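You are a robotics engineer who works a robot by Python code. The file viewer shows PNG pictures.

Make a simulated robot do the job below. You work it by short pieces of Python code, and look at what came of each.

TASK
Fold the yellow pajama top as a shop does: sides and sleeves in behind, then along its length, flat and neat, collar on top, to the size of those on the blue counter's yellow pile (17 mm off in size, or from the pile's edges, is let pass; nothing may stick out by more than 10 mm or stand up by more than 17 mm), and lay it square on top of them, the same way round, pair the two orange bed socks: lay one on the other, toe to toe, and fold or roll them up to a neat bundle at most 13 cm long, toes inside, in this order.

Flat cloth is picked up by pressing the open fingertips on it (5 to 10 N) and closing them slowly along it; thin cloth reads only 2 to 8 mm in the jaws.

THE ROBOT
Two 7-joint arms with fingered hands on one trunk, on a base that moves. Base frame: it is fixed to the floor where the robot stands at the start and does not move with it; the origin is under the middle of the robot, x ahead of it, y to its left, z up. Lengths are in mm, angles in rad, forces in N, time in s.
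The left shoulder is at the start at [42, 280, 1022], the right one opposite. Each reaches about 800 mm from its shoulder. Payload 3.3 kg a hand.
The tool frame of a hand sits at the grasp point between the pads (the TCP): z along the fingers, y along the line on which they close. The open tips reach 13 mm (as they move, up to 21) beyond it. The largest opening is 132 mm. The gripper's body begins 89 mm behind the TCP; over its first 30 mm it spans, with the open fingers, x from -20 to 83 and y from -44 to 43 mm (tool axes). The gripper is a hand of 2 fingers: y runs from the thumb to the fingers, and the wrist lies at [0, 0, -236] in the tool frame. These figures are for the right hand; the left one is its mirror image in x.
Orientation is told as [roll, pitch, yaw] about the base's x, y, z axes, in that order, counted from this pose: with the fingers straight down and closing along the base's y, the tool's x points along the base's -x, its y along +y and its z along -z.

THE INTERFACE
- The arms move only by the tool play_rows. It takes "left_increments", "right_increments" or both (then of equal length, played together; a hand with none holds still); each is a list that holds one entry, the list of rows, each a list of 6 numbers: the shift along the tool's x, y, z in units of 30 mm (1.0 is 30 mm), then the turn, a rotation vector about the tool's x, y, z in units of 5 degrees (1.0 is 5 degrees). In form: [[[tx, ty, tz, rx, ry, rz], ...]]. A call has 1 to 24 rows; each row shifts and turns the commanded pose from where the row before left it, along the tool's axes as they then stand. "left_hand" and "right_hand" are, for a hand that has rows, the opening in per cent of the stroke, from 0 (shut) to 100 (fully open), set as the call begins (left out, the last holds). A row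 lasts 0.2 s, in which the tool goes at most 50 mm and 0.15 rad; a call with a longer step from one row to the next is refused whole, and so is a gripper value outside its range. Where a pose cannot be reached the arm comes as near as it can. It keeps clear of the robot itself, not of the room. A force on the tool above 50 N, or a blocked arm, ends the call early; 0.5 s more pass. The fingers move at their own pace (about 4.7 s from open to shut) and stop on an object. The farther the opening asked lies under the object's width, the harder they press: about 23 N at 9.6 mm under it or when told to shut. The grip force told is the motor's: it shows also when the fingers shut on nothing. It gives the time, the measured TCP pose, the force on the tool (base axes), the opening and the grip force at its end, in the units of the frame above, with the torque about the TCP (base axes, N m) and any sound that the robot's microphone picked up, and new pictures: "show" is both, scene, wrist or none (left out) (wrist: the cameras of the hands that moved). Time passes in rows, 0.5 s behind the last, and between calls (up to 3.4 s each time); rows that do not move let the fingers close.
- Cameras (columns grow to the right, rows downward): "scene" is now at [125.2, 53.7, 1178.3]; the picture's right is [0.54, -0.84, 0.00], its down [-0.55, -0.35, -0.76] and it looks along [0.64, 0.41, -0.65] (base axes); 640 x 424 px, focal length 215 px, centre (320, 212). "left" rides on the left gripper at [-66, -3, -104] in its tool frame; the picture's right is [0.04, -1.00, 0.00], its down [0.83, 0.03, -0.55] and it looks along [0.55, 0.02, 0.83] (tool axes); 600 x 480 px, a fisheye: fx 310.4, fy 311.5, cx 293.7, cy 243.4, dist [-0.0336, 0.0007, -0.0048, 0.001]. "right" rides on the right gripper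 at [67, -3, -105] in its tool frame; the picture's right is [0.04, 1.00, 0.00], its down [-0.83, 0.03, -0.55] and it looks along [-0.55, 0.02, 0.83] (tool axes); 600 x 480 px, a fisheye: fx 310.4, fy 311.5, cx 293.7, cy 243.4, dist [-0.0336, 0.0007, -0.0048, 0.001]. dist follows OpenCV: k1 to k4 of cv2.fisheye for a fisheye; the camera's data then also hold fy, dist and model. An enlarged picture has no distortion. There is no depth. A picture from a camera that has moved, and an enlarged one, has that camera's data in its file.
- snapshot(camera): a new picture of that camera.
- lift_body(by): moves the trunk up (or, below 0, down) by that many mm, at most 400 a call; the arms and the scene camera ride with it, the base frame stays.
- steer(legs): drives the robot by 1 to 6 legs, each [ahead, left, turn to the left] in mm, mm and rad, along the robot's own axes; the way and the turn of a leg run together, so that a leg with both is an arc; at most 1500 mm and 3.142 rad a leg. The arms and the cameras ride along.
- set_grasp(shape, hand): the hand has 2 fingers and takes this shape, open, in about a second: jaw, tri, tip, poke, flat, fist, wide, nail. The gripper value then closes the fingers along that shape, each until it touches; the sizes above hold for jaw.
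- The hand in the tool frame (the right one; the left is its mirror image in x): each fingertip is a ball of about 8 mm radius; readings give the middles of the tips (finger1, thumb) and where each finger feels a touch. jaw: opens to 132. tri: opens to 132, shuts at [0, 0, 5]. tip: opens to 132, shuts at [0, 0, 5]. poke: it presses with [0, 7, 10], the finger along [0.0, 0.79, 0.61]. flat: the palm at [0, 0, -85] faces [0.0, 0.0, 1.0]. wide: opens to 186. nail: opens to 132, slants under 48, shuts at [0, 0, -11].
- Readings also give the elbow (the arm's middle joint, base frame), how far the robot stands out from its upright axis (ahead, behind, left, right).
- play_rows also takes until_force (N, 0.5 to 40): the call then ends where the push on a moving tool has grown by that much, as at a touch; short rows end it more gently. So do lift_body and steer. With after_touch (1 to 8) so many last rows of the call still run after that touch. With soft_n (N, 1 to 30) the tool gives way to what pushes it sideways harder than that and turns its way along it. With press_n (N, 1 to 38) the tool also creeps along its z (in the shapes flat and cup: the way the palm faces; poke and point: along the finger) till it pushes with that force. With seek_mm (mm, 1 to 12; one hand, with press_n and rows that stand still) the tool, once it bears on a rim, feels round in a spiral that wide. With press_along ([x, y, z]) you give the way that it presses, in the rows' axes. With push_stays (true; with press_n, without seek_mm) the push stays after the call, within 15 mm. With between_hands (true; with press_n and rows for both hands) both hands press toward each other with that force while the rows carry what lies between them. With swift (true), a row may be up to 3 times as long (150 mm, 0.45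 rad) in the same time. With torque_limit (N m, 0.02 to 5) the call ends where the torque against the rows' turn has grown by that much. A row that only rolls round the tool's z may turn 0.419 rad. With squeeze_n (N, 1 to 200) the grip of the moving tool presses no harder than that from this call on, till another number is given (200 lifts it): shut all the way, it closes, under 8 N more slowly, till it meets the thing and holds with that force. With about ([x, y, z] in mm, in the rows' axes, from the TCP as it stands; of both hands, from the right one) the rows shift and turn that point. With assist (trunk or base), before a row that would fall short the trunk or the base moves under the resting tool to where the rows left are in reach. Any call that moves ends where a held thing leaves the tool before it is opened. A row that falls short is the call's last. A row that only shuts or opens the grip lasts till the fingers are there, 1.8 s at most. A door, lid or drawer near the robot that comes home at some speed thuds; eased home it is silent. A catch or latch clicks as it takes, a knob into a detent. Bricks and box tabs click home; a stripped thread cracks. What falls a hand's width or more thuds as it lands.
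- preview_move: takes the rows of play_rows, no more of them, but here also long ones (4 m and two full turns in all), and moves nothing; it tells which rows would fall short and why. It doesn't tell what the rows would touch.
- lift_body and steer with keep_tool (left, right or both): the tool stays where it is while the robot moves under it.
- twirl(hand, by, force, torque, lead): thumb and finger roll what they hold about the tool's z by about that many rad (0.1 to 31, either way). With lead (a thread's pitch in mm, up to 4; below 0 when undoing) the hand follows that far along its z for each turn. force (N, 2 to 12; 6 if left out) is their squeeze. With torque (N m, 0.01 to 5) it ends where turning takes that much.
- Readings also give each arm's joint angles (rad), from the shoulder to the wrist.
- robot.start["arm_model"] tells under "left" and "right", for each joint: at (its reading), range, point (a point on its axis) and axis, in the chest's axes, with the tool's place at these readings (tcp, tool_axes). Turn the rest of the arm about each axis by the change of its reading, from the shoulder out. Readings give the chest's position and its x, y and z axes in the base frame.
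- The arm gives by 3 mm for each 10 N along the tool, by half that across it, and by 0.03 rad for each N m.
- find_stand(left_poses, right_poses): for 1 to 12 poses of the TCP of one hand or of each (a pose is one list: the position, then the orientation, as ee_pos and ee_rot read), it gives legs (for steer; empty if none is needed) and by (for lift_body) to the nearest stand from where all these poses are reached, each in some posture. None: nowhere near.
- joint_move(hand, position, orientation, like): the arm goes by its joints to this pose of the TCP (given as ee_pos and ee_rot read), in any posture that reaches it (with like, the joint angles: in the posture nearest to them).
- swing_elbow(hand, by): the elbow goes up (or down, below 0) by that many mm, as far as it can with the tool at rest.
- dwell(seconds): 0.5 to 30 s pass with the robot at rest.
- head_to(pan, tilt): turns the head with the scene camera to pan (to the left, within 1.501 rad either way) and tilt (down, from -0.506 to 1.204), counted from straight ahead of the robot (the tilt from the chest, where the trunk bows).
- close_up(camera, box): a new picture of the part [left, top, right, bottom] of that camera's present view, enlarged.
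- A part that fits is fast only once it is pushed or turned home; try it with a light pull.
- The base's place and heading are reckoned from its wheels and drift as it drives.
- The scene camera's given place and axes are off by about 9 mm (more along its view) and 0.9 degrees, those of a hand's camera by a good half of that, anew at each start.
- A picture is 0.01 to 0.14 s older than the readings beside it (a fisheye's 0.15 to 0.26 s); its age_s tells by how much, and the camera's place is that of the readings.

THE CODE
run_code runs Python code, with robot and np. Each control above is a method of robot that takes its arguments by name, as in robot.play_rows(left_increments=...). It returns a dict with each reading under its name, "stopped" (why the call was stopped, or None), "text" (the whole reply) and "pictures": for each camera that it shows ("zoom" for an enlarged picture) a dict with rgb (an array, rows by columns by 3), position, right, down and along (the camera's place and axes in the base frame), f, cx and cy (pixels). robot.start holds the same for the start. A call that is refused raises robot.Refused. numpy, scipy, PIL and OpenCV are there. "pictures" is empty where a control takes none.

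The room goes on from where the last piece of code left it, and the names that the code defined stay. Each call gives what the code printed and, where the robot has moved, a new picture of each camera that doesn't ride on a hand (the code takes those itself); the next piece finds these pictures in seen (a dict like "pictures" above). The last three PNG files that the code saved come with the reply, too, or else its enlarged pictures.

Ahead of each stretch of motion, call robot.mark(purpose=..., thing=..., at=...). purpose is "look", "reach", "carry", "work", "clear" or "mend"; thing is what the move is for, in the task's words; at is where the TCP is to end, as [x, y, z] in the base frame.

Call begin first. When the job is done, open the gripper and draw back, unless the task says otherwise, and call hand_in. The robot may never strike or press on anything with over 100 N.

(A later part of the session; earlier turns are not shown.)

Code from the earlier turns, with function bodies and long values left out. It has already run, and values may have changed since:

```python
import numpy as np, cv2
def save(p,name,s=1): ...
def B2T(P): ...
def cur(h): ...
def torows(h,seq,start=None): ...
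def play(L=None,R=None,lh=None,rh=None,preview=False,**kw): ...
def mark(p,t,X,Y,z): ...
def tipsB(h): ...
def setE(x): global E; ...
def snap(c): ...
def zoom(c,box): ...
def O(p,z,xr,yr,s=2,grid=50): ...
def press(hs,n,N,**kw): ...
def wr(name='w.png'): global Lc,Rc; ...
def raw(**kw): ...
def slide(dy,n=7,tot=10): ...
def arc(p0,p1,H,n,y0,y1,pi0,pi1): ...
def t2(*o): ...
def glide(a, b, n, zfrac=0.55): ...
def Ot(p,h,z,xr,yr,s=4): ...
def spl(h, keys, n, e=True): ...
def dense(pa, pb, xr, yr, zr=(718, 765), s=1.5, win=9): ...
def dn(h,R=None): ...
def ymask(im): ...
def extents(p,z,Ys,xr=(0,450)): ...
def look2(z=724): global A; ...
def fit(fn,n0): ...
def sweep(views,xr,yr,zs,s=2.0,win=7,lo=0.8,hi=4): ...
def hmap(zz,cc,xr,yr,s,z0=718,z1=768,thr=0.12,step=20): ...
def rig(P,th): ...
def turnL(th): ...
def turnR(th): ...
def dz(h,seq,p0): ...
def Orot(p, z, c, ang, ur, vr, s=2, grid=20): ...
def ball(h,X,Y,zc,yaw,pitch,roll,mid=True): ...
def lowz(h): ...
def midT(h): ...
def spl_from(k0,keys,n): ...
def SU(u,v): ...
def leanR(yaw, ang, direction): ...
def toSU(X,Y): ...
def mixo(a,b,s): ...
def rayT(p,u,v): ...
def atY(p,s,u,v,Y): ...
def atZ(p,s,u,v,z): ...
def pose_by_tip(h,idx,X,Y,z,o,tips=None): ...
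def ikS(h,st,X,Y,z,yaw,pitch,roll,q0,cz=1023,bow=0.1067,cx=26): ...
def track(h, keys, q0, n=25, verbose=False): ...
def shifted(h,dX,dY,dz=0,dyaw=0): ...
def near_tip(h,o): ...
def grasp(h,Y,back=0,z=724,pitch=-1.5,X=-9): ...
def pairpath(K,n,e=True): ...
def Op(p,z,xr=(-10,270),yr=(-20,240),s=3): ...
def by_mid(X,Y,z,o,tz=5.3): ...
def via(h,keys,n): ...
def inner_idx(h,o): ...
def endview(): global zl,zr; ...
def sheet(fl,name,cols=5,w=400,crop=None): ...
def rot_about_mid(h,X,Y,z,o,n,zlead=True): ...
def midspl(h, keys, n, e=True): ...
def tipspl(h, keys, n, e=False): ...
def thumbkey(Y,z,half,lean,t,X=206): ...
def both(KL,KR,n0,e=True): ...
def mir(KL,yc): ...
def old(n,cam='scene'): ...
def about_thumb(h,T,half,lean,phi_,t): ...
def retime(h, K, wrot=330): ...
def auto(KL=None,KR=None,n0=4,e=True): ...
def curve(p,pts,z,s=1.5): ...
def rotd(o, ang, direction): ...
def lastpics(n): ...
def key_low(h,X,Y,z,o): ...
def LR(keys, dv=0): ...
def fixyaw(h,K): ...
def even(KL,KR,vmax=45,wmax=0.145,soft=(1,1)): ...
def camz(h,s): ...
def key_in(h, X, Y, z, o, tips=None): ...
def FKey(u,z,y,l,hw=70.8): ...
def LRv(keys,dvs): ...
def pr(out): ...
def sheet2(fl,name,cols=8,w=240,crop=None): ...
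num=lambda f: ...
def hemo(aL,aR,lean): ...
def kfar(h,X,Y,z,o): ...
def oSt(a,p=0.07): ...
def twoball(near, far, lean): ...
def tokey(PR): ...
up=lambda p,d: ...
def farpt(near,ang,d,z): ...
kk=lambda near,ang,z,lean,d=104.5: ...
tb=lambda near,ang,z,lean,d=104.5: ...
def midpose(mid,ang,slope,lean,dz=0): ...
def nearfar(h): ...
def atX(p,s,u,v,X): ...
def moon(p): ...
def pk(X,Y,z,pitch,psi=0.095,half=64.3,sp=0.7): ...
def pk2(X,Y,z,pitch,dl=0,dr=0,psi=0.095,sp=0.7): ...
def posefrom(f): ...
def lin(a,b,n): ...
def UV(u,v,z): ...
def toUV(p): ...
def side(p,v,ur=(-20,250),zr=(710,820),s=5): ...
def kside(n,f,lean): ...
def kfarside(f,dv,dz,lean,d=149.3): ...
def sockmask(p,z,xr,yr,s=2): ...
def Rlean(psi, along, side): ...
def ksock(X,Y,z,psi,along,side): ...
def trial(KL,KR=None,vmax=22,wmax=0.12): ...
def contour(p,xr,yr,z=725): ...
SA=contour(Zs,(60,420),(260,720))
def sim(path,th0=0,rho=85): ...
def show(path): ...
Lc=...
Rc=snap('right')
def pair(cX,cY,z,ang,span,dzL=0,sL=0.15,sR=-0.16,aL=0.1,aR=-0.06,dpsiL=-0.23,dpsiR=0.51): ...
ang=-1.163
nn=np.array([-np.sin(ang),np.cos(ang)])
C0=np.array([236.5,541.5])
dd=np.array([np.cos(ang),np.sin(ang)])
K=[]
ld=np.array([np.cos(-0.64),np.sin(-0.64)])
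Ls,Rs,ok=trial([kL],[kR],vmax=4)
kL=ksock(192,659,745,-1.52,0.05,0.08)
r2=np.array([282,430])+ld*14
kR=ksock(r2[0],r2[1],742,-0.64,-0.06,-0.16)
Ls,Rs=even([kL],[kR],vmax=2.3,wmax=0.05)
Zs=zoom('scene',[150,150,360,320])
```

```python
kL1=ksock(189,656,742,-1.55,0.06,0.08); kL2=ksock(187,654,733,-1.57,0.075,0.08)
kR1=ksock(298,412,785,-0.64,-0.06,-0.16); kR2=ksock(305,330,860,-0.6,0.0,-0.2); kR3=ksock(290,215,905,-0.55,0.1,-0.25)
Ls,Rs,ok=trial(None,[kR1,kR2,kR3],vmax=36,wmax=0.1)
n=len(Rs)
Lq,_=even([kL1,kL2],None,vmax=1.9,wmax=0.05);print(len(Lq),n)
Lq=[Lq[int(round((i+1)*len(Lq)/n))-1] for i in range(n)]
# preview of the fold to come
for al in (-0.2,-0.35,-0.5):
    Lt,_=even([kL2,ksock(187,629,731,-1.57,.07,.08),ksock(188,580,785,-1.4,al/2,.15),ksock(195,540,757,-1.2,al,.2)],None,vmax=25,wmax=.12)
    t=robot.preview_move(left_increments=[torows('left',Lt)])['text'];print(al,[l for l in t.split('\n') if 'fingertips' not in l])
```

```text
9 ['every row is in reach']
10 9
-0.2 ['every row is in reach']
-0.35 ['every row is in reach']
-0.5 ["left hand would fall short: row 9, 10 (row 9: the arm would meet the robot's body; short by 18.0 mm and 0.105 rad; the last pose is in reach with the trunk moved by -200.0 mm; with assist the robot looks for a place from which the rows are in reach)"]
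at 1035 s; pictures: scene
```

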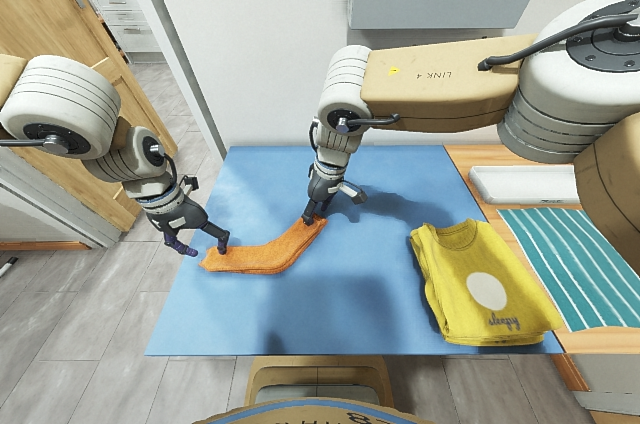

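```python
for sd in (0.1,0.25,0.4):
    Lt,_=even([ksock(230,520,800,-0.9,0,.2),ksock(293,430,731,-0.62,-.07,sd),ksock(250,470,800,-0.9,.4,sd/2),ksock(190,550,765,-1.2,.9,0)],None,vmax=45,wmax=.14)
    t=robot.preview_move(left_increments=[torows('left',Lt)],right_increments=[torows('right',(Rs+[Rs[-1]]*20)[:len(Lt)])])['text'];print(sd,len(Lt),[l for l in t.split('\n') if 'fingertips' not in l])
```

```text
0.1 17 ["left hand would fall short: row 8 (row 8: the arm would meet the robot's body; short by 23.0 mm and 0.052 rad; another posture of the arm reaches the last pose; with assist the robot looks for a place from which the rows are in reach)"]
0.25 17 ["left hand would fall short: row 8 (row 8: the arm would meet the robot's body; short by 11.0 mm and 0.017 rad; another posture of the arm reaches the last pose; with assist the robot looks for a place from which the rows are in reach)"]
0.4 17 ['every row is in reach']
at 1035 s; pictures: scene
```

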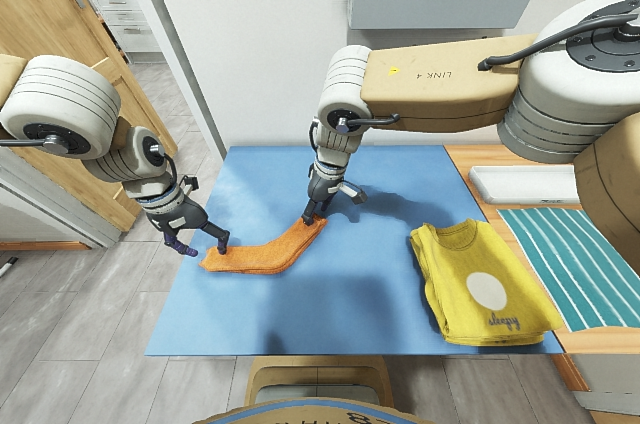

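```python
mark('reach','orange bed socks',187,654,738)
play(Lq,Rs,lh=40)
print([B2T(t).round(1) for t in tipsB('left')])
Lc=snap('left');save(Lc,'s1.png')
Zs=zoom('scene',[150,150,360,320]); save(Zs,'s2.png',1.5)
im=O(Zs,728,(100,380),(360,720),2.5,20);save(im,'s3.png')
```

```text
left T [186.9 655.  738.2] yaw,roll,pitch [-0.009 -0.076  0.083] F [0.5, 0.6, -0.2] open 53.1 grip 0.1 tips [[0.2, 33.6, 4.2], [-0.3, -35.2, 3.7]] q [2.131, 0.574, -2.15, 2.033, -1.058, 0.293, -1.731]
right T [291.1 212.7 909. ] yaw,roll,pitch [ 1.02   0.17  -0.214] F [-0.8, -0.8, 0.2] open 36.3 grip 0.0 tips [[-0.1, 26.0, 4.7], [-0.5, -26.0, 5.2]] q [2.389, 0.552, -1.943, 1.726, -1.237, 0.468, 0.173]
t 1037.7 stopped None base [-1.70997e+02  4.25580e+02  3.32000e-01] chest [-144.  427. 1025.]
["left joints allow a turn about the tool's z of: [1.222, -4.712]", "right joints allow a turn about the tool's z of: [2.793, -3.316]"]
[array([186.5, 688.2, 731.5]), array([186.8, 619.7, 737.2])]
at 1038 s; pictures: scene, s1.png, s2.png, s3.png
```

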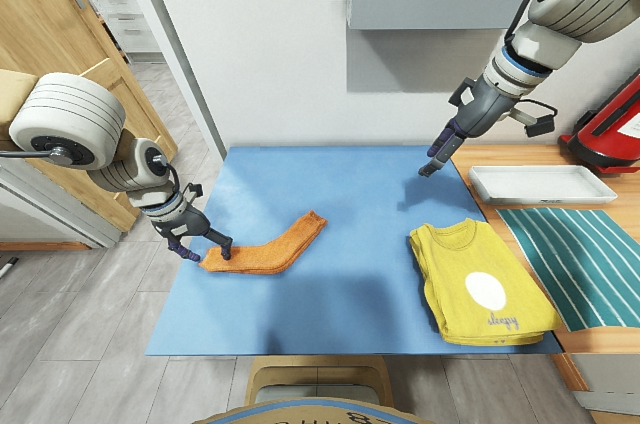

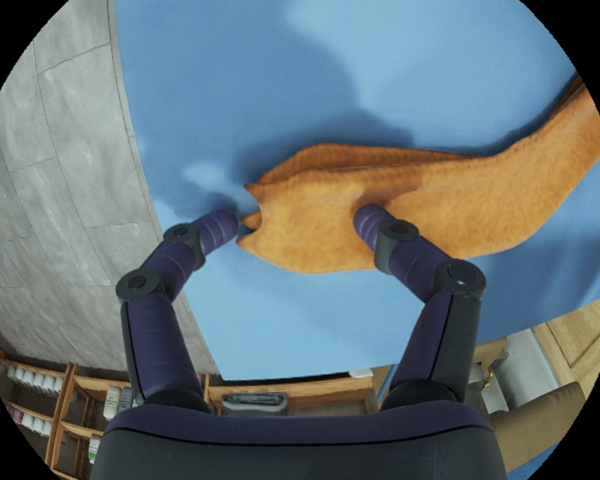

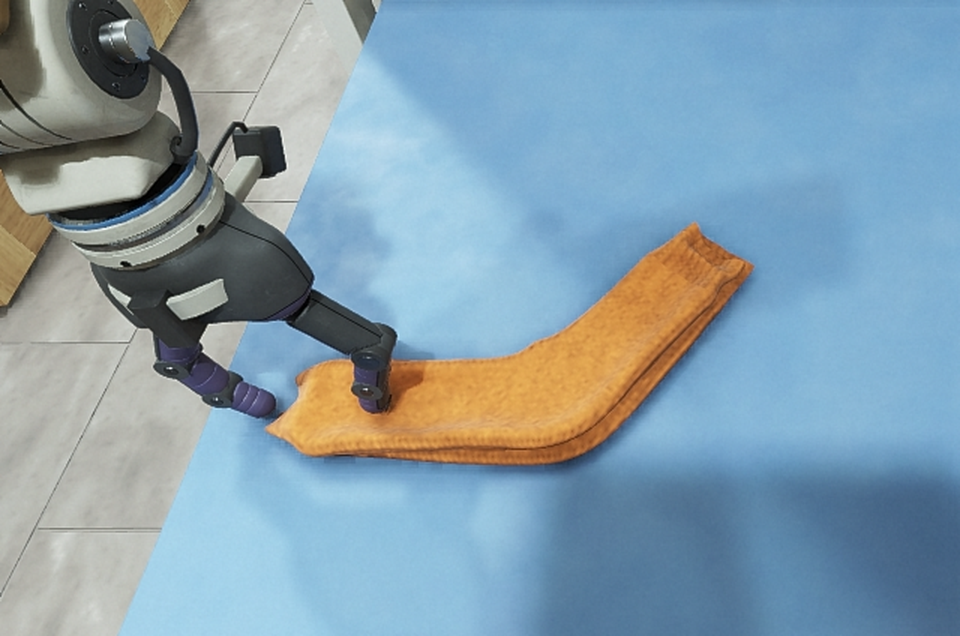

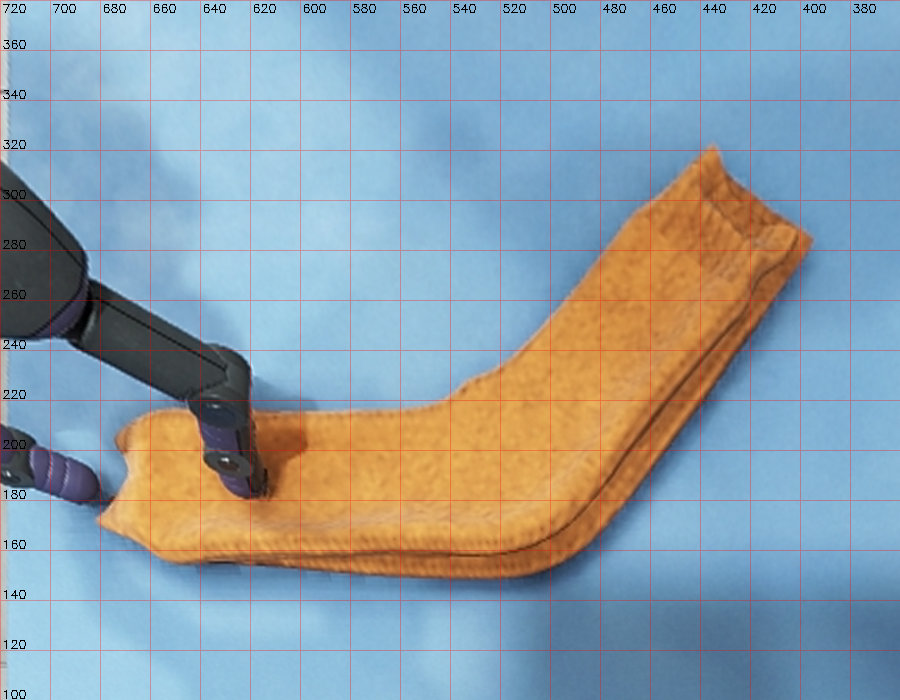

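```python
press(['left'],4,5)
print([B2T(t).round(1) for t in tipsB('left')])
raw(left_increments=slide(-20,8,11),left_hand=0.0,press_n=5)
print([B2T(t).round(1) for t in tipsB('left')])
Lc=snap('left');save(zoom('left',[170,90,450,310]),'s1.png')
Zs=zoom('scene',[150,150,360,320]); save(Zs,'s2.png',1.5)
im=O(Zs,728,(100,380),(360,720),2.5,20);save(im,'s3.png')
```

```text
left T [186.9 655.4 736.5] yaw,roll,pitch [-0.007 -0.071  0.083] F [-0.1, 0.3, 4.6] open 53.4 grip 0.0 tips [[0.2, 33.6, 4.2], [-0.3, -35.2, 3.7]] q [2.126, 0.571, -2.152, 2.032, -1.058, 0.288, -1.73]
right T [291.1 212.6 908.9] yaw,roll,pitch [ 1.02   0.17  -0.214] F [-0.5, -0.8, 0.4] open 36.3 grip 0.0 tips [[-0.1, 26.0, 4.7], [-0.5, -26.0, 5.2]] q [2.388, 0.55, -1.943, 1.724, -1.236, 0.468, 0.173]
t 1038.8 stopped None base [-1.70997e+02  4.25580e+02  3.32000e-01] chest [-144.  426. 1025.]
["left joints allow a turn about the tool's z of: [1.222, -4.712]"]
[array([186.4, 688.6, 729.9]), array([186.9, 620. , 735.3])]
left T [186.8 633.5 736. ] yaw,roll,pitch [-0.009 -0.079  0.081] F [1.6, -0.6, 5.7] open 2.7 grip 22.7 tips [[-0.3, 12.1, 5.2], [0.2, -6.0, 5.5]] q [2.105, 0.518, -2.121, 2.021, -1.047, 0.284, -1.679]
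right T [291.1 212.4 908.8] yaw,roll,pitch [ 1.02   0.17  -0.214] F [-0.7, -0.8, 0.1] open 36.3 grip 0.0 tips [[-0.1, 26.0, 4.7], [-0.5, -26.0, 5.2]] q [2.388, 0.55, -1.943, 1.724, -1.236, 0.468, 0.173]
t 1041.5 stopped None base [-1.70997e+02  4.25580e+02  3.32000e-01] chest [-144.  426. 1025.]
[]
[array([186.7, 645.1, 729.8]), array([186.1, 627.1, 731. ])]
at 1042 s; pictures: scene, s1.png, s2.png, s3.png
```

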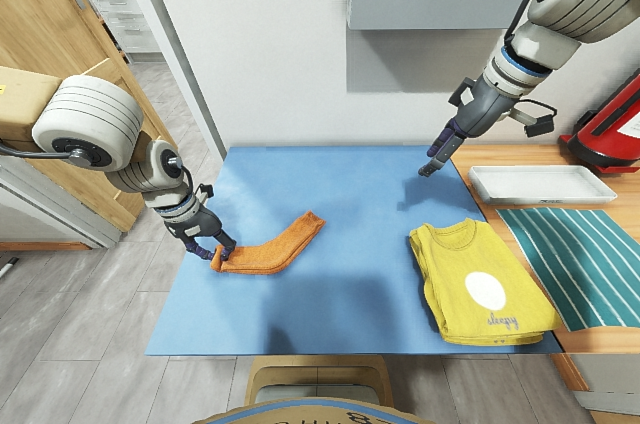

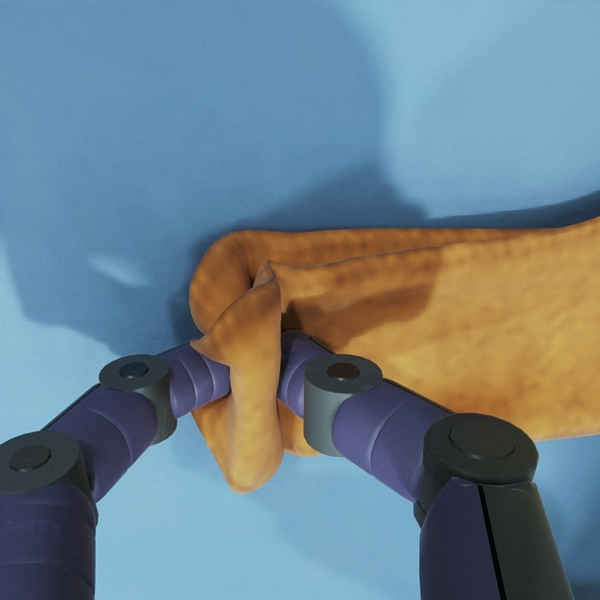

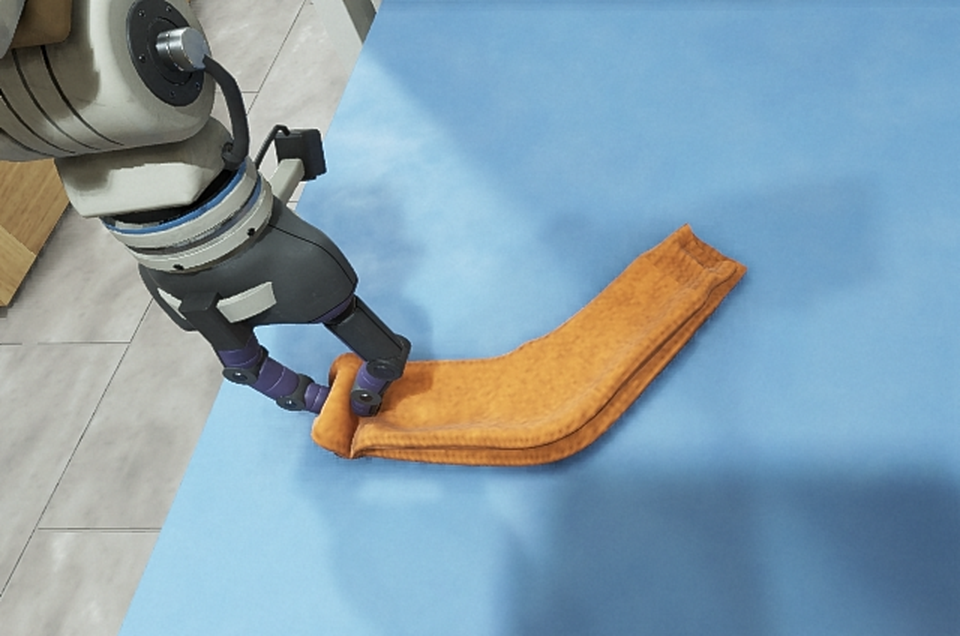

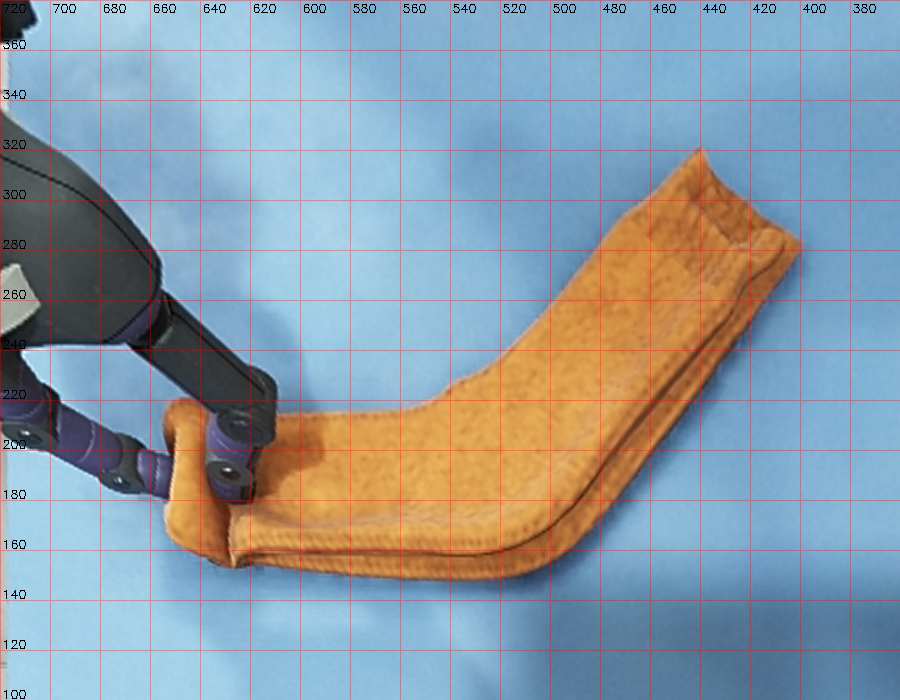

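```python
K=[ksock(186,630,746,-1.56,0.03,0.08),ksock(187,612,768,-1.5,-0.08,0.09),ksock(189,588,782,-1.4,-0.2,0.1)]
Ls,_,ok=trial(K,None,vmax=12,wmax=0.08)
mark('work','orange bed socks',195,548,760)
if ok:
    play(Ls)
    Lc=snap('left');save(zoom('left',[130,60,490,340]),'s1.png')
    Zs=zoom('scene',[150,150,360,320]); save(Zs,'s2.png',1.5)
    save(zoom('scene',[190,220,280,290]),'s3.png')
```

```text
8 ['every row is in reach']
left T [189.5 588.3 784.8] yaw,roll,pitch [0.196 0.184 0.132] F [0.9, 0.2, -0.3] open 2.7 grip 22.9 tips [[-0.3, 12.1, 5.2], [0.1, -6.2, 4.3]] q [2.208, 0.103, -2.075, 1.775, -1.237, 0.569, -1.393]
right T [291.1 212.1 908.8] yaw,roll,pitch [ 1.02   0.17  -0.214] F [-0.9, -0.6, 0.0] open 36.3 grip 0.1 tips [[-0.1, 26.0, 4.7], [-0.5, -26.0, 5.2]] q [2.389, 0.552, -1.943, 1.726, -1.237, 0.468, 0.175]
t 1044.2 stopped None base [-1.70997e+02  4.25580e+02  3.32000e-01] chest [-143.  426. 1025.]
["left joints allow a turn about the tool's z of: [1.745, -4.363]"]
at 1045 s; pictures: scene, s1.png, s2.png, s3.png
```

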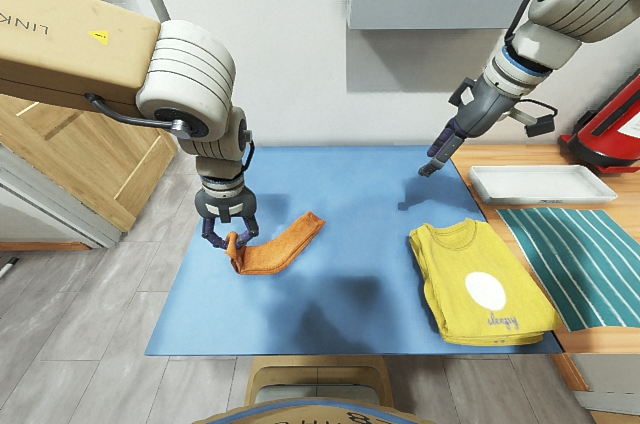

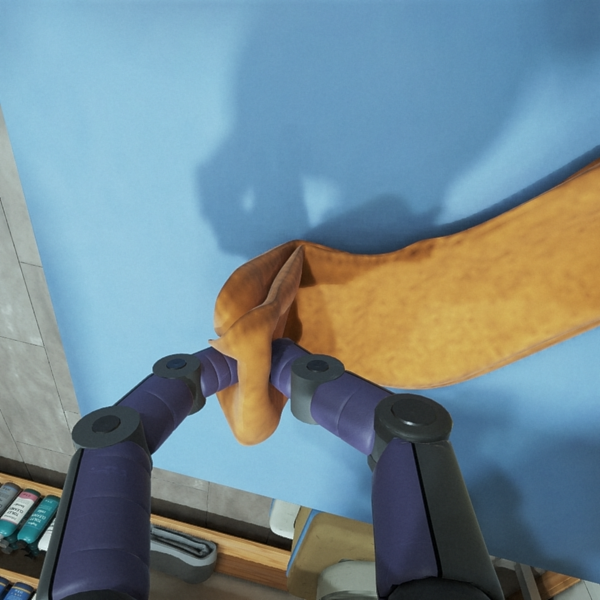

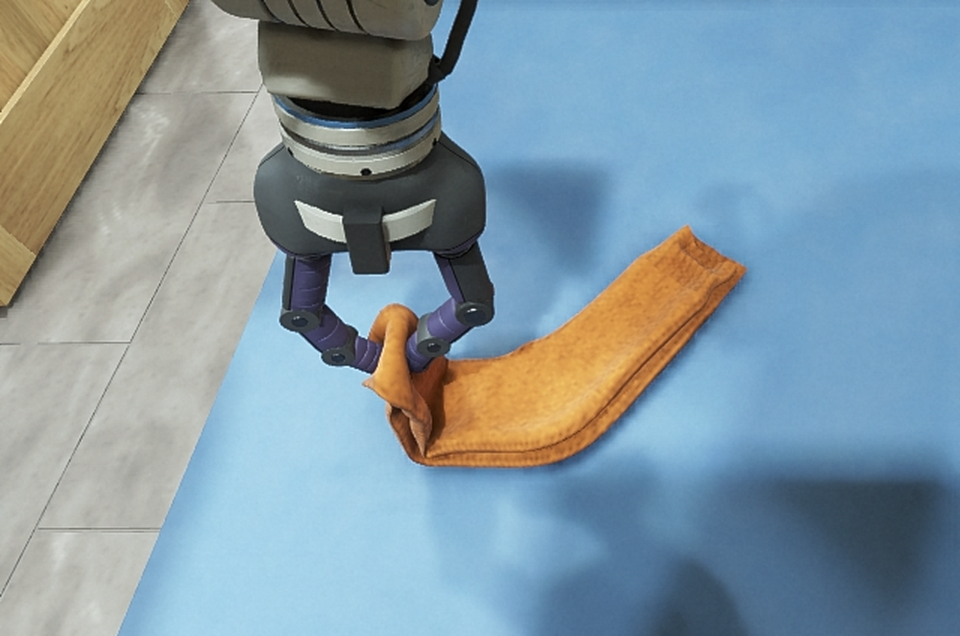

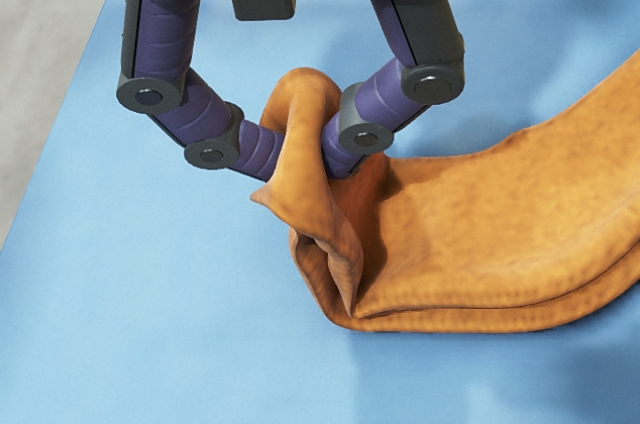

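```python
K=[ksock(192,564,778,-1.3,-0.29,0.1),ksock(196,546,762,-1.22,-0.35,0.1)]
Ls,_,ok=trial(K,None,vmax=10,wmax=0.08)
if ok:
    play(Ls)
    print([B2T(t).round(1) for t in tipsB('left')])
    Lc=snap('left');save(zoom('left',[130,60,490,340]),'s1.png')
    Zs=zoom('scene',[150,150,360,320]); save(O(Zs,728,(100,380),(360,720),2.5,20),'s2.png')
    save(zoom('scene',[210,220,300,290]),'s3.png')
```

```text
7 ['every row is in reach']
left T [197.9 544.  766.7] yaw,roll,pitch [0.398 0.292 0.221] F [1.5, 0.4, -0.2] open 2.7 grip 23.1 tips [[-0.2, 12.6, 4.0], [0.1, -6.2, 4.3]] q [2.147, -0.227, -2.22, 1.395, -1.264, 0.785, -1.337]
right T [291.  211.9 908.9] yaw,roll,pitch [ 1.02   0.17  -0.214] F [-0.7, -0.8, 0.3] open 36.3 grip 0.1 tips [[-0.1, 26.0, 4.7], [-0.5, -26.0, 5.2]] q [2.389, 0.55, -1.941, 1.726, -1.237, 0.468, 0.175]
t 1050.1 stopped None base [-1.70997e+02  4.25580e+02  3.32000e-01] chest [-143.  425. 1025.]
["left joints allow a turn about the tool's z of: [0.349, -4.363]"]
[array([193.2, 556.3, 767.3]), array([198.9, 539.7, 760.6])]
at 1051 s; pictures: scene, s1.png, s2.png, s3.png
```

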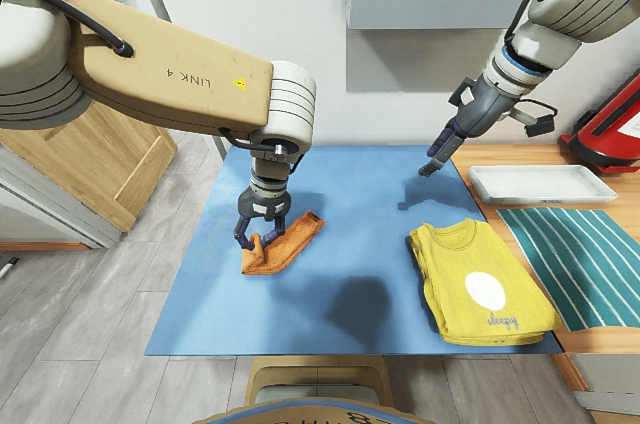

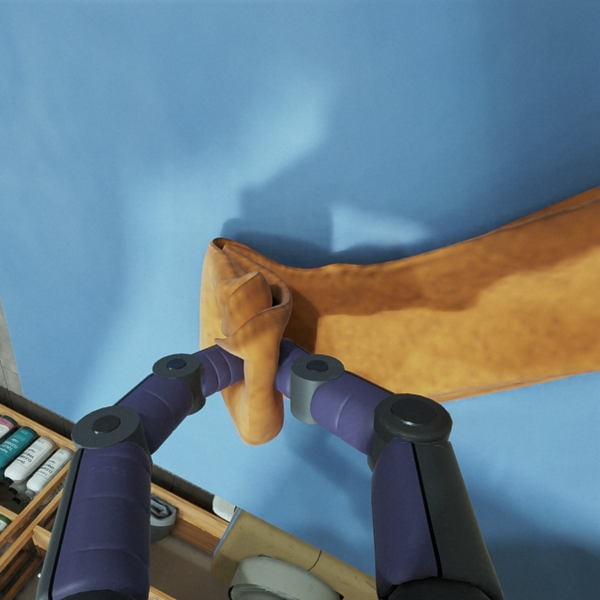

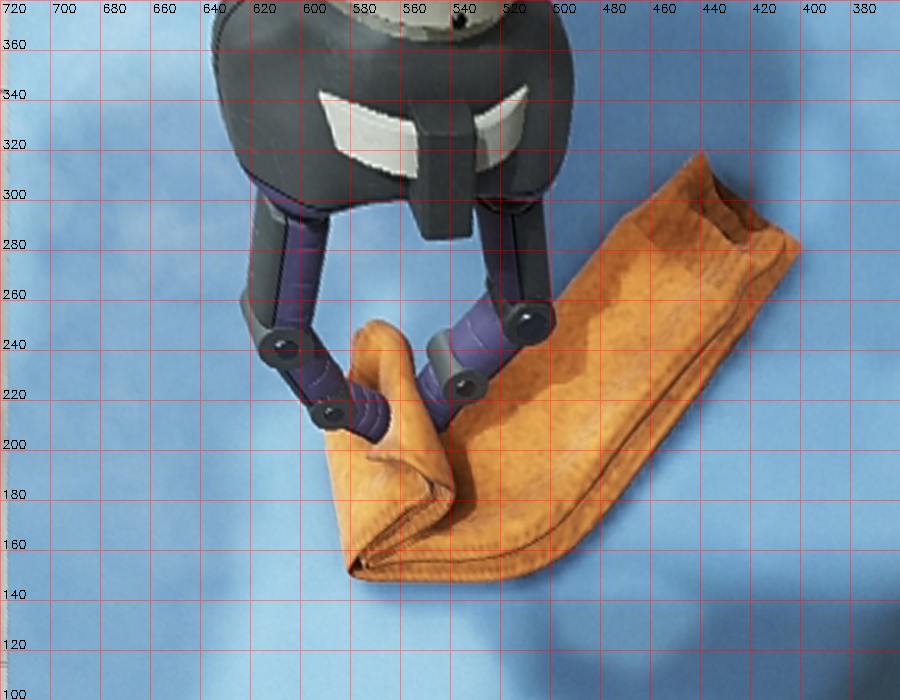

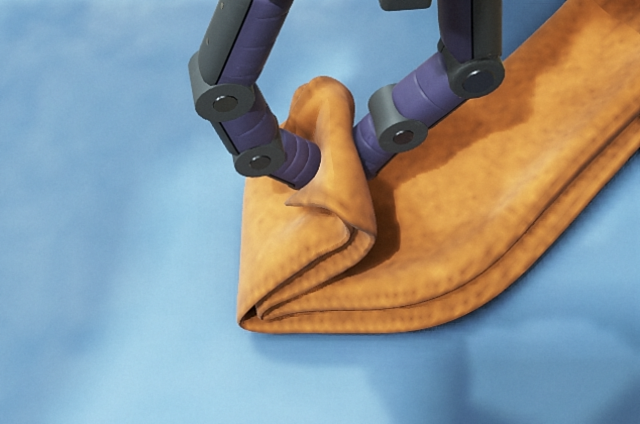

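```python
Ls,_,ok=trial([ksock(198,539,749,-1.22,-0.33,0.1)],None,vmax=6,wmax=0.08)
play(Ls)
u=np.array([np.cos(-1.25),np.sin(-1.25)])
m=np.array([195,546])+u*25
Ls,_,ok=trial([ksock(m[0],m[1],756,-1.25,0.1,0.1)],None,vmax=4,wmax=0.065)
if ok:
    play(Ls,lh=28)
    print([B2T(t).round(1) for t in tipsB('left')])
    Lc=snap('left');save(zoom('left',[130,60,490,340]),'s1.png')
    Zs=zoom('scene',[150,150,360,320]); save(O(Zs,728,(100,380),(360,720),2.5,20),'s2.png')
    save(zoom('scene',[220,215,310,285]),'s3.png')
```

```text
4 ['every row is in reach']
left T [198.4 538.1 753.8] yaw,roll,pitch [0.399 0.271 0.219] F [1.0, 0.3, -0.3] open 2.7 grip 23.1 tips [[-0.2, 12.6, 4.0], [0.1, -6.2, 4.3]] q [2.112, -0.225, -2.217, 1.384, -1.243, 0.757, -1.319]
right T [291.1 211.9 908.8] yaw,roll,pitch [ 1.02   0.17  -0.214] F [-0.6, -0.7, 0.0] open 36.3 grip 0.2 tips [[-0.1, 26.0, 4.7], [-0.5, -26.0, 5.2]] q [2.389, 0.55, -1.941, 1.726, -1.237, 0.468, 0.175]
t 1052.4 stopped None base [-1.70997e+02  4.25580e+02  3.32000e-01] chest [-143.  425. 1025.]
["left joints allow a turn about the tool's z of: [0.524, -4.363]"]
8 ['every row is in reach']
left T [203.6 523.4 761.3] yaw,roll,pitch [ 0.315 -0.125  0.06 ] F [0.5, 0.6, -0.2] open 37.2 grip 0.1 tips [[-0.1, 25.7, 5.4], [0.7, -26.8, 4.9]] q [2.103, 0.225, -2.005, 1.833, -1.009, 0.37, -1.183]
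right T [291.1 212.4 908.9] yaw,roll,pitch [ 1.02   0.17  -0.214] F [-0.9, -0.6, 0.5] open 36.3 grip 0.0 tips [[-0.1, 26.0, 4.7], [-0.5, -26.0, 5.2]] q [2.389, 0.552, -1.941, 1.726, -1.237, 0.468, 0.175]
t 1054.3 stopped None base [-1.70997e+02  4.25580e+02  3.32000e-01] chest [-143.  426. 1025.]
["left joints allow a turn about the tool's z of: [1.92, -4.189]"]
[array([195.3, 547. , 753.4]), array([211.1, 497.3, 759.2])]
at 1054 s; pictures: scene, s1.png, s2.png, s3.png
```

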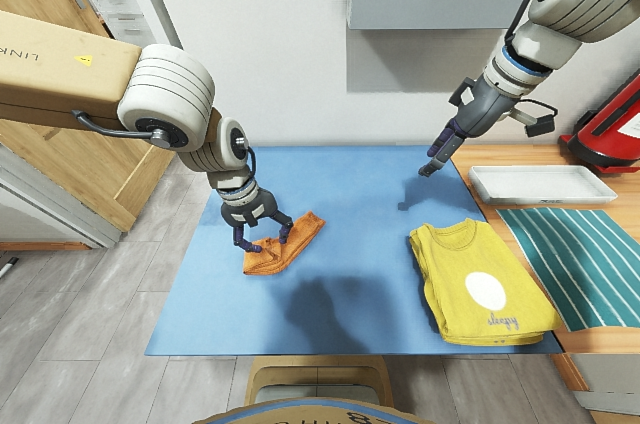

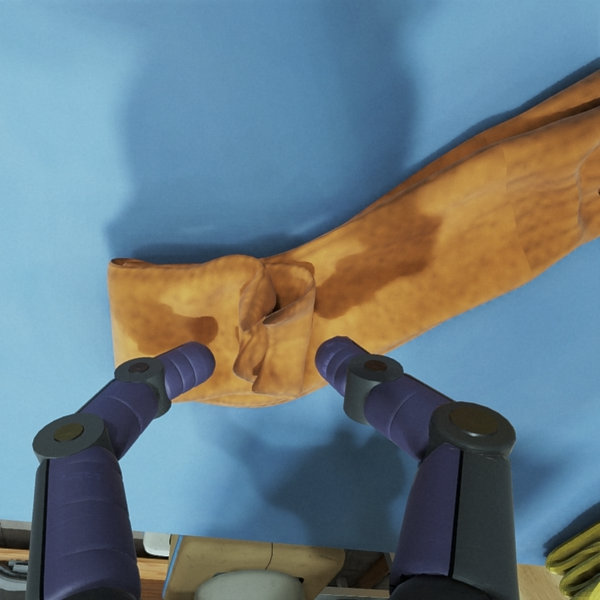

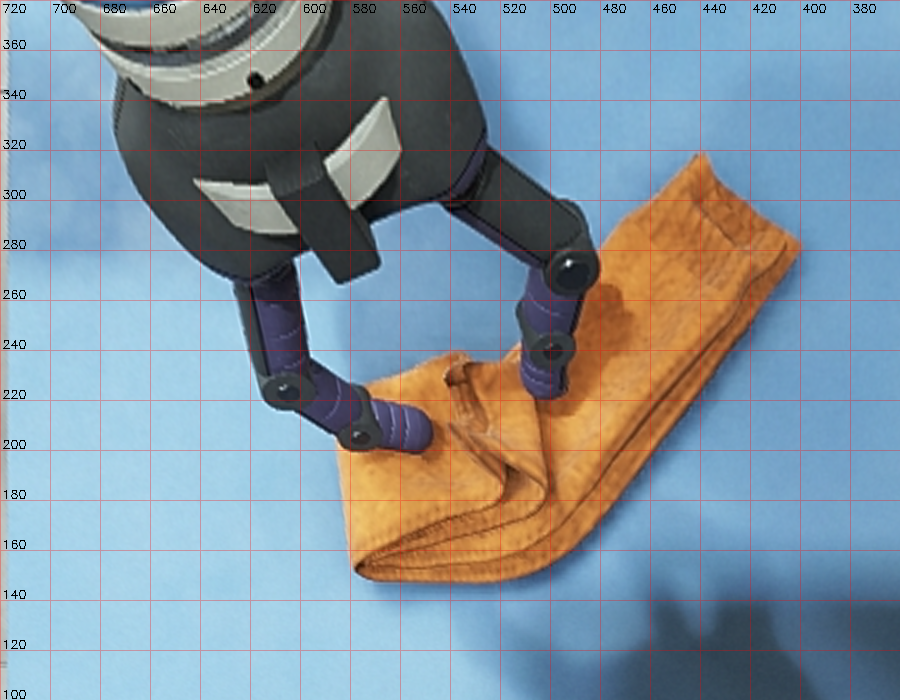

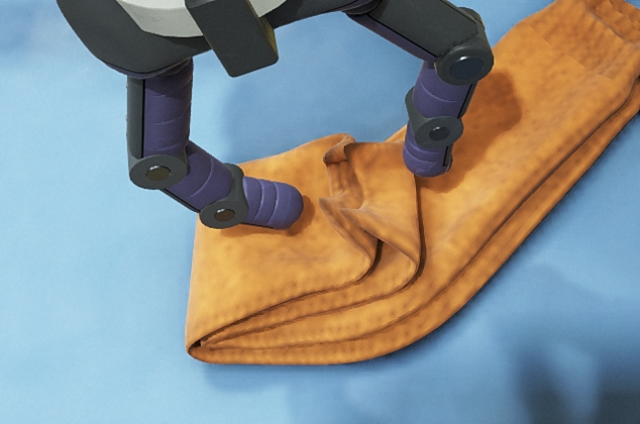

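```python
K=[ksock(214,510,778,-1.15,0.08,0.15),ksock(262,456,775,-0.8,-0.02,0.33),ksock(288,432,748,-0.63,-0.08,0.4),ksock(290,430,737,-0.62,-0.08,0.4)]
Ls,_,ok=trial(K,None,vmax=20,wmax=0.1)
if ok:
    mark('reach','orange bed socks',290,430,742)
    play(Ls,lh=35)
    print([B2T(t).round(1) for t in tipsB('left')])
    Lc=snap('left');save(Ot(Lc,'left',724,(220,360),(350,510),5),'s1.png')
    Zs=zoom('scene',[150,150,360,320]); save(O(Zs,728,(100,380),(360,720),2.5,20),'s2.png')
    save(zoom('scene',[230,195,350,285]),'s3.png')
```

```text
10 ['every row is in reach']
left T [291.5 430.9 742.5] yaw,roll,pitch [ 0.918 -0.276  0.306] F [0.6, 0.3, -0.1] open 45.9 grip 0.1 tips [[-0.1, 30.8, 5.3], [0.1, -30.4, 5.4]] q [1.855, -0.293, -2.384, 0.637, -0.876, 1.169, -0.923]
right T [291.2 212.1 909.2] yaw,roll,pitch [ 1.02   0.17  -0.214] F [-1.0, -0.9, 0.4] open 36.3 grip 0.1 tips [[-0.1, 26.0, 4.7], [-0.5, -26.0, 5.2]] q [2.393, 0.55, -1.941, 1.726, -1.239, 0.469, 0.175]
t 1057.6 stopped None base [-1.70997e+02  4.25580e+02  3.32000e-01] chest [-143.  425. 1024.]
["left joints allow a turn about the tool's z of: [2.443, 0.0]"]
[array([265.1, 447.5, 740.1]), array([314.4, 411.5, 735.1])]
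at 1058 s; pictures: scene, s1.png, s2.png, s3.png
```

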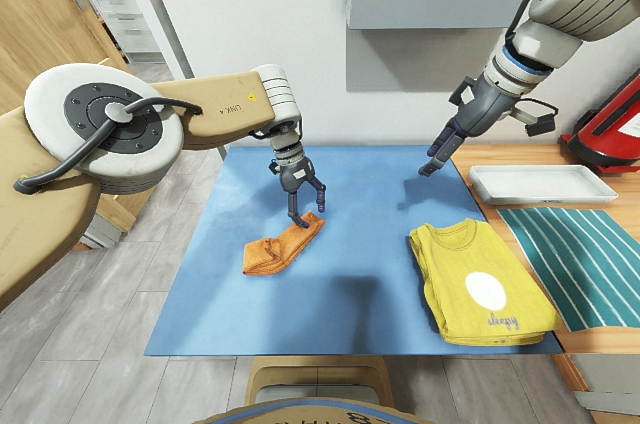

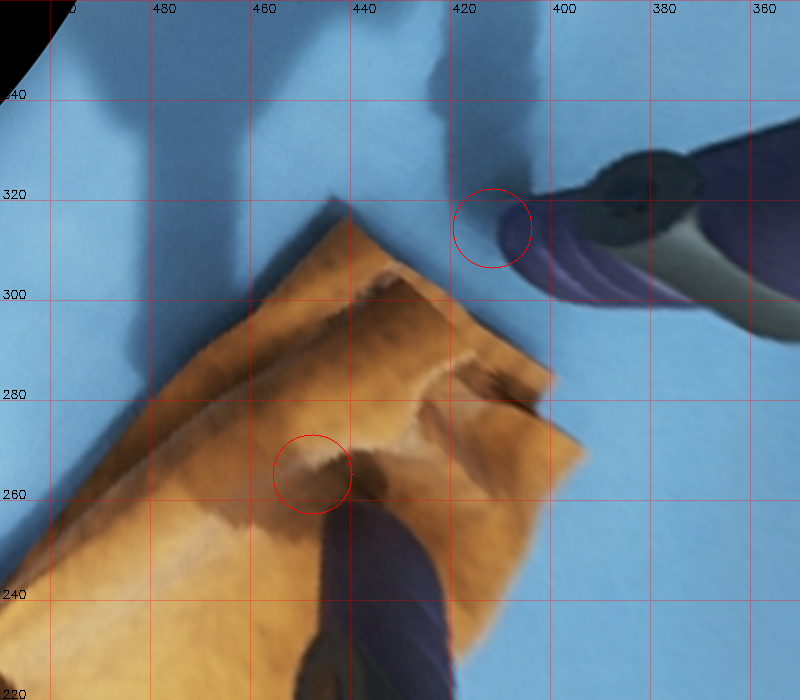

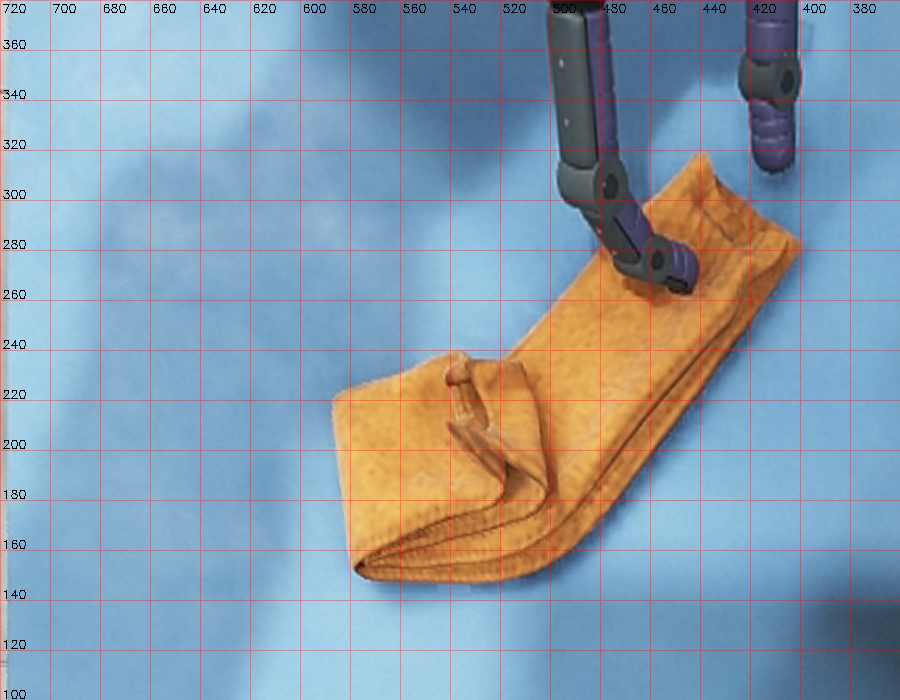

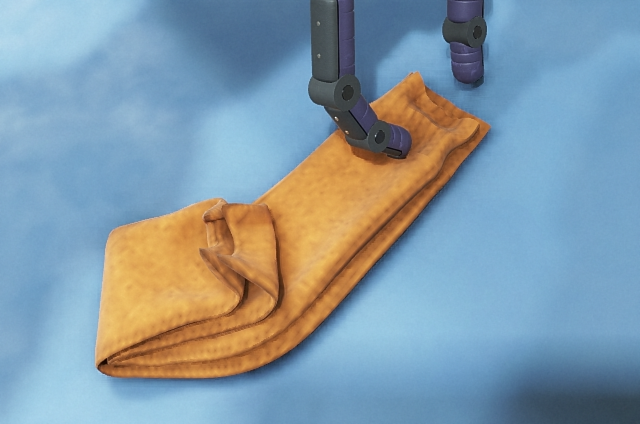

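```python
Ls,_,ok=trial([ksock(287.5,432,732.5,-0.62,-0.085,0.4)],None,vmax=4,wmax=0.1)
play(Ls)
dn=lambda h:[float(v) for v in cur(h)[1].T@np.array([0,0,-1.0])]
press(['left'],4,5,press_along=dn('left'))
print([B2T(t).round(1) for t in tipsB('left')])
raw(left_increments=slide(20,7,10),left_hand=0.0,press_n=5,press_along=dn('left'))
print([B2T(t).round(1) for t in tipsB('left')])
Lc=snap('left');save(zoom('left',[170,90,450,310]),'s1.png')
Zs=zoom('scene',[150,150,360,320]); save(O(Zs,728,(100,380),(360,720),2.5,20),'s2.png')
save(zoom('scene',[230,195,350,285]),'s3.png')
```

```text
3 ['every row is in reach']
left T [289.2 432.8 737.9] yaw,roll,pitch [ 0.927 -0.277  0.306] F [0.9, -0.3, 1.4] open 45.9 grip 0.1 tips [[-0.1, 30.8, 5.3], [0.1, -30.4, 5.4]] q [1.852, -0.274, -2.353, 0.667, -0.897, 1.127, -0.932]
right T [291.2 212.1 909.2] yaw,roll,pitch [ 1.02   0.17  -0.214] F [-1.1, -0.8, 0.3] open 36.3 grip 0.0 tips [[-0.1, 26.0, 4.7], [-0.5, -26.0, 5.2]] q [2.393, 0.55, -1.941, 1.726, -1.239, 0.469, 0.175]
t 1058.4 stopped None base [-1.70997e+02  4.25580e+02  3.32000e-01] chest [-143.  425. 1024.]
["left joints allow a turn about the tool's z of: [2.443, -0.175]"]
left T [288.9 432.9 737.4] yaw,roll,pitch [ 0.924 -0.28   0.301] F [1.4, -0.4, 4.0] open 46.5 grip 0.1 tips [[-0.1, 30.8, 5.3], [-0.4, -32.1, 5.6]] q [1.852, -0.267, -2.339, 0.677, -0.902, 1.112, -0.937]
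right T [291.1 212.2 909.1] yaw,roll,pitch [ 1.02   0.17  -0.214] F [-1.1, -1.1, 0.3] open 36.3 grip 0.0 tips [[-0.1, 26.0, 4.7], [-0.5, -26.0, 5.2]] q [2.391, 0.55, -1.941, 1.724, -1.239, 0.469, 0.175]
t 1059.6 stopped None base [-1.70997e+02  4.25580e+02  3.32000e-01] chest [-143.  425. 1024.]
["left joints allow a turn about the tool's z of: [2.443, -0.175]"]
[array([262.4, 449.4, 734.9]), array([313.6, 413.1, 729.6])]
left T [271.7 445.5 736.7] yaw,roll,pitch [ 0.927 -0.277  0.306] F [1.0, 0.2, 4.6] open 0.0 grip 22.6 tips [[-0.2, 10.3, 6.1], [0.1, -6.4, 4.6]] q [1.878, -0.147, -2.178, 0.885, -0.991, 0.937, -0.955]
right T [291.2 212.3 909.1] yaw,roll,pitch [ 1.02   0.17  -0.214] F [-1.1, -0.8, 0.4] open 36.3 grip 0.0 tips [[-0.1, 26.0, 4.7], [-0.5, -26.0, 5.2]] q [2.391, 0.55, -1.941, 1.724, -1.239, 0.469, 0.175]
t 1062.1 stopped None base [-1.70997e+02  4.25580e+02  3.32000e-01] chest [-143.  425. 1024.]
[]
[array([261.7, 450. , 731.9]), array([275.5, 440.5, 732. ])]
at 1062 s; pictures: scene, s1.png, s2.png, s3.png
```

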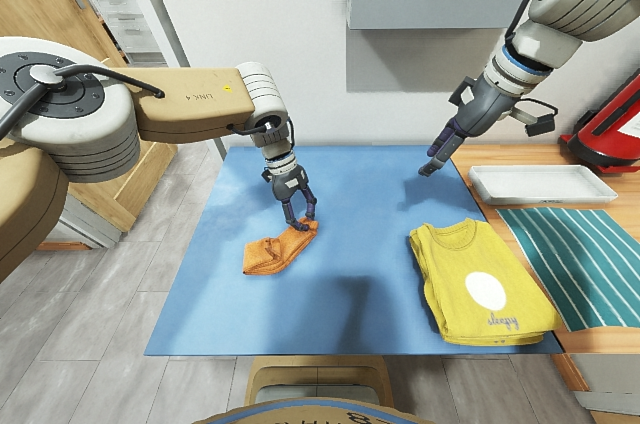

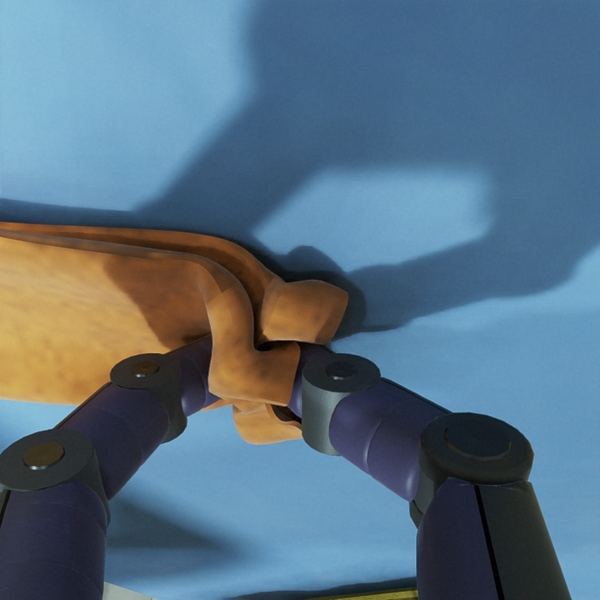

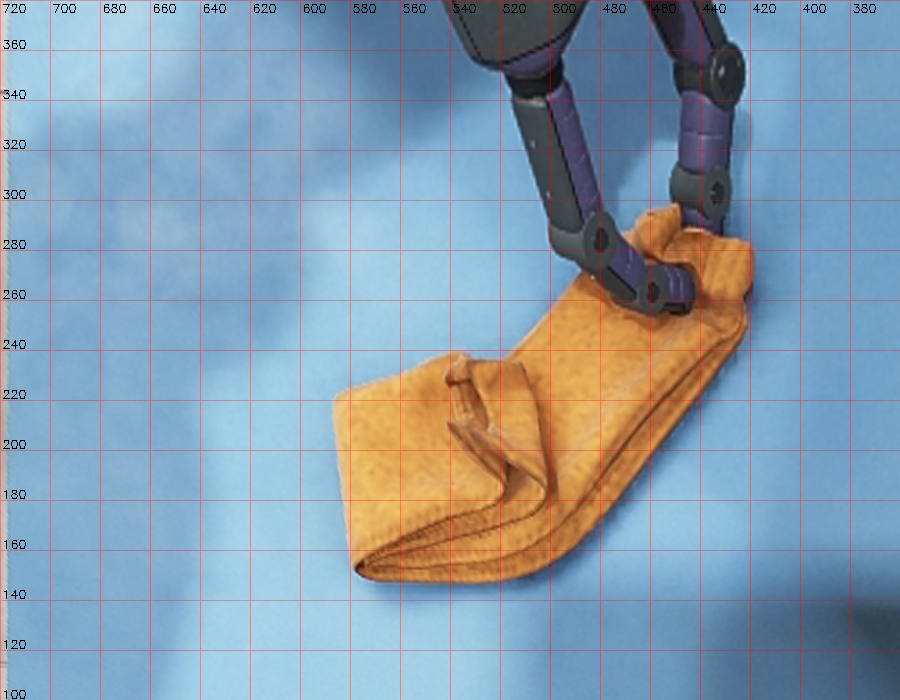

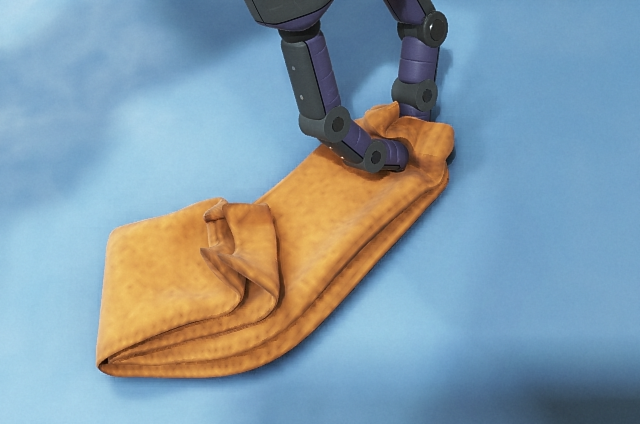

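```python
K=[ksock(265,448,746,-0.63,-0.02,0.4),ksock(252,460,770,-0.72,0.14,0.38),ksock(238,474,783,-0.83,0.28,0.36)]
Ls,_,ok=trial(K,None,vmax=12,wmax=0.08)
mark('work','orange bed socks',201,535,762)
if ok:
    play(Ls)
    Lc=snap('left');save(zoom('left',[130,60,490,340]),'s1.png')
    Zs=zoom('scene',[150,150,360,320]); save(O(Zs,728,(100,380),(360,720),2.5,20),'s2.png')
    save(zoom('scene',[230,195,350,285]),'s3.png')
```

```text
8 ['every row is in reach']
left T [238.7 475.6 786.1] yaw,roll,pitch [ 0.674 -0.444  0.09 ] F [0.5, 0.5, -0.4] open 0.0 grip 10.6 tips [[-0.2, 10.3, 6.1], [-0.3, -8.3, 5.0]] q [1.974, 0.361, -1.869, 1.695, -0.897, 0.41, -0.97]
right T [291.2 212.7 909.3] yaw,roll,pitch [ 1.02   0.17  -0.214] F [-1.1, -0.7, 0.3] open 36.3 grip 0.0 tips [[-0.1, 26.0, 4.7], [-0.5, -26.0, 5.2]] q [2.393, 0.55, -1.941, 1.724, -1.239, 0.469, 0.175]
t 1064.8 stopped None base [-1.70997e+02  4.25580e+02  3.32000e-01] chest [-143.  426. 1024.]
["left joints allow a turn about the tool's z of: [2.269, -4.189]"]
at 1065 s; pictures: scene, s1.png, s2.png, s3.png
```

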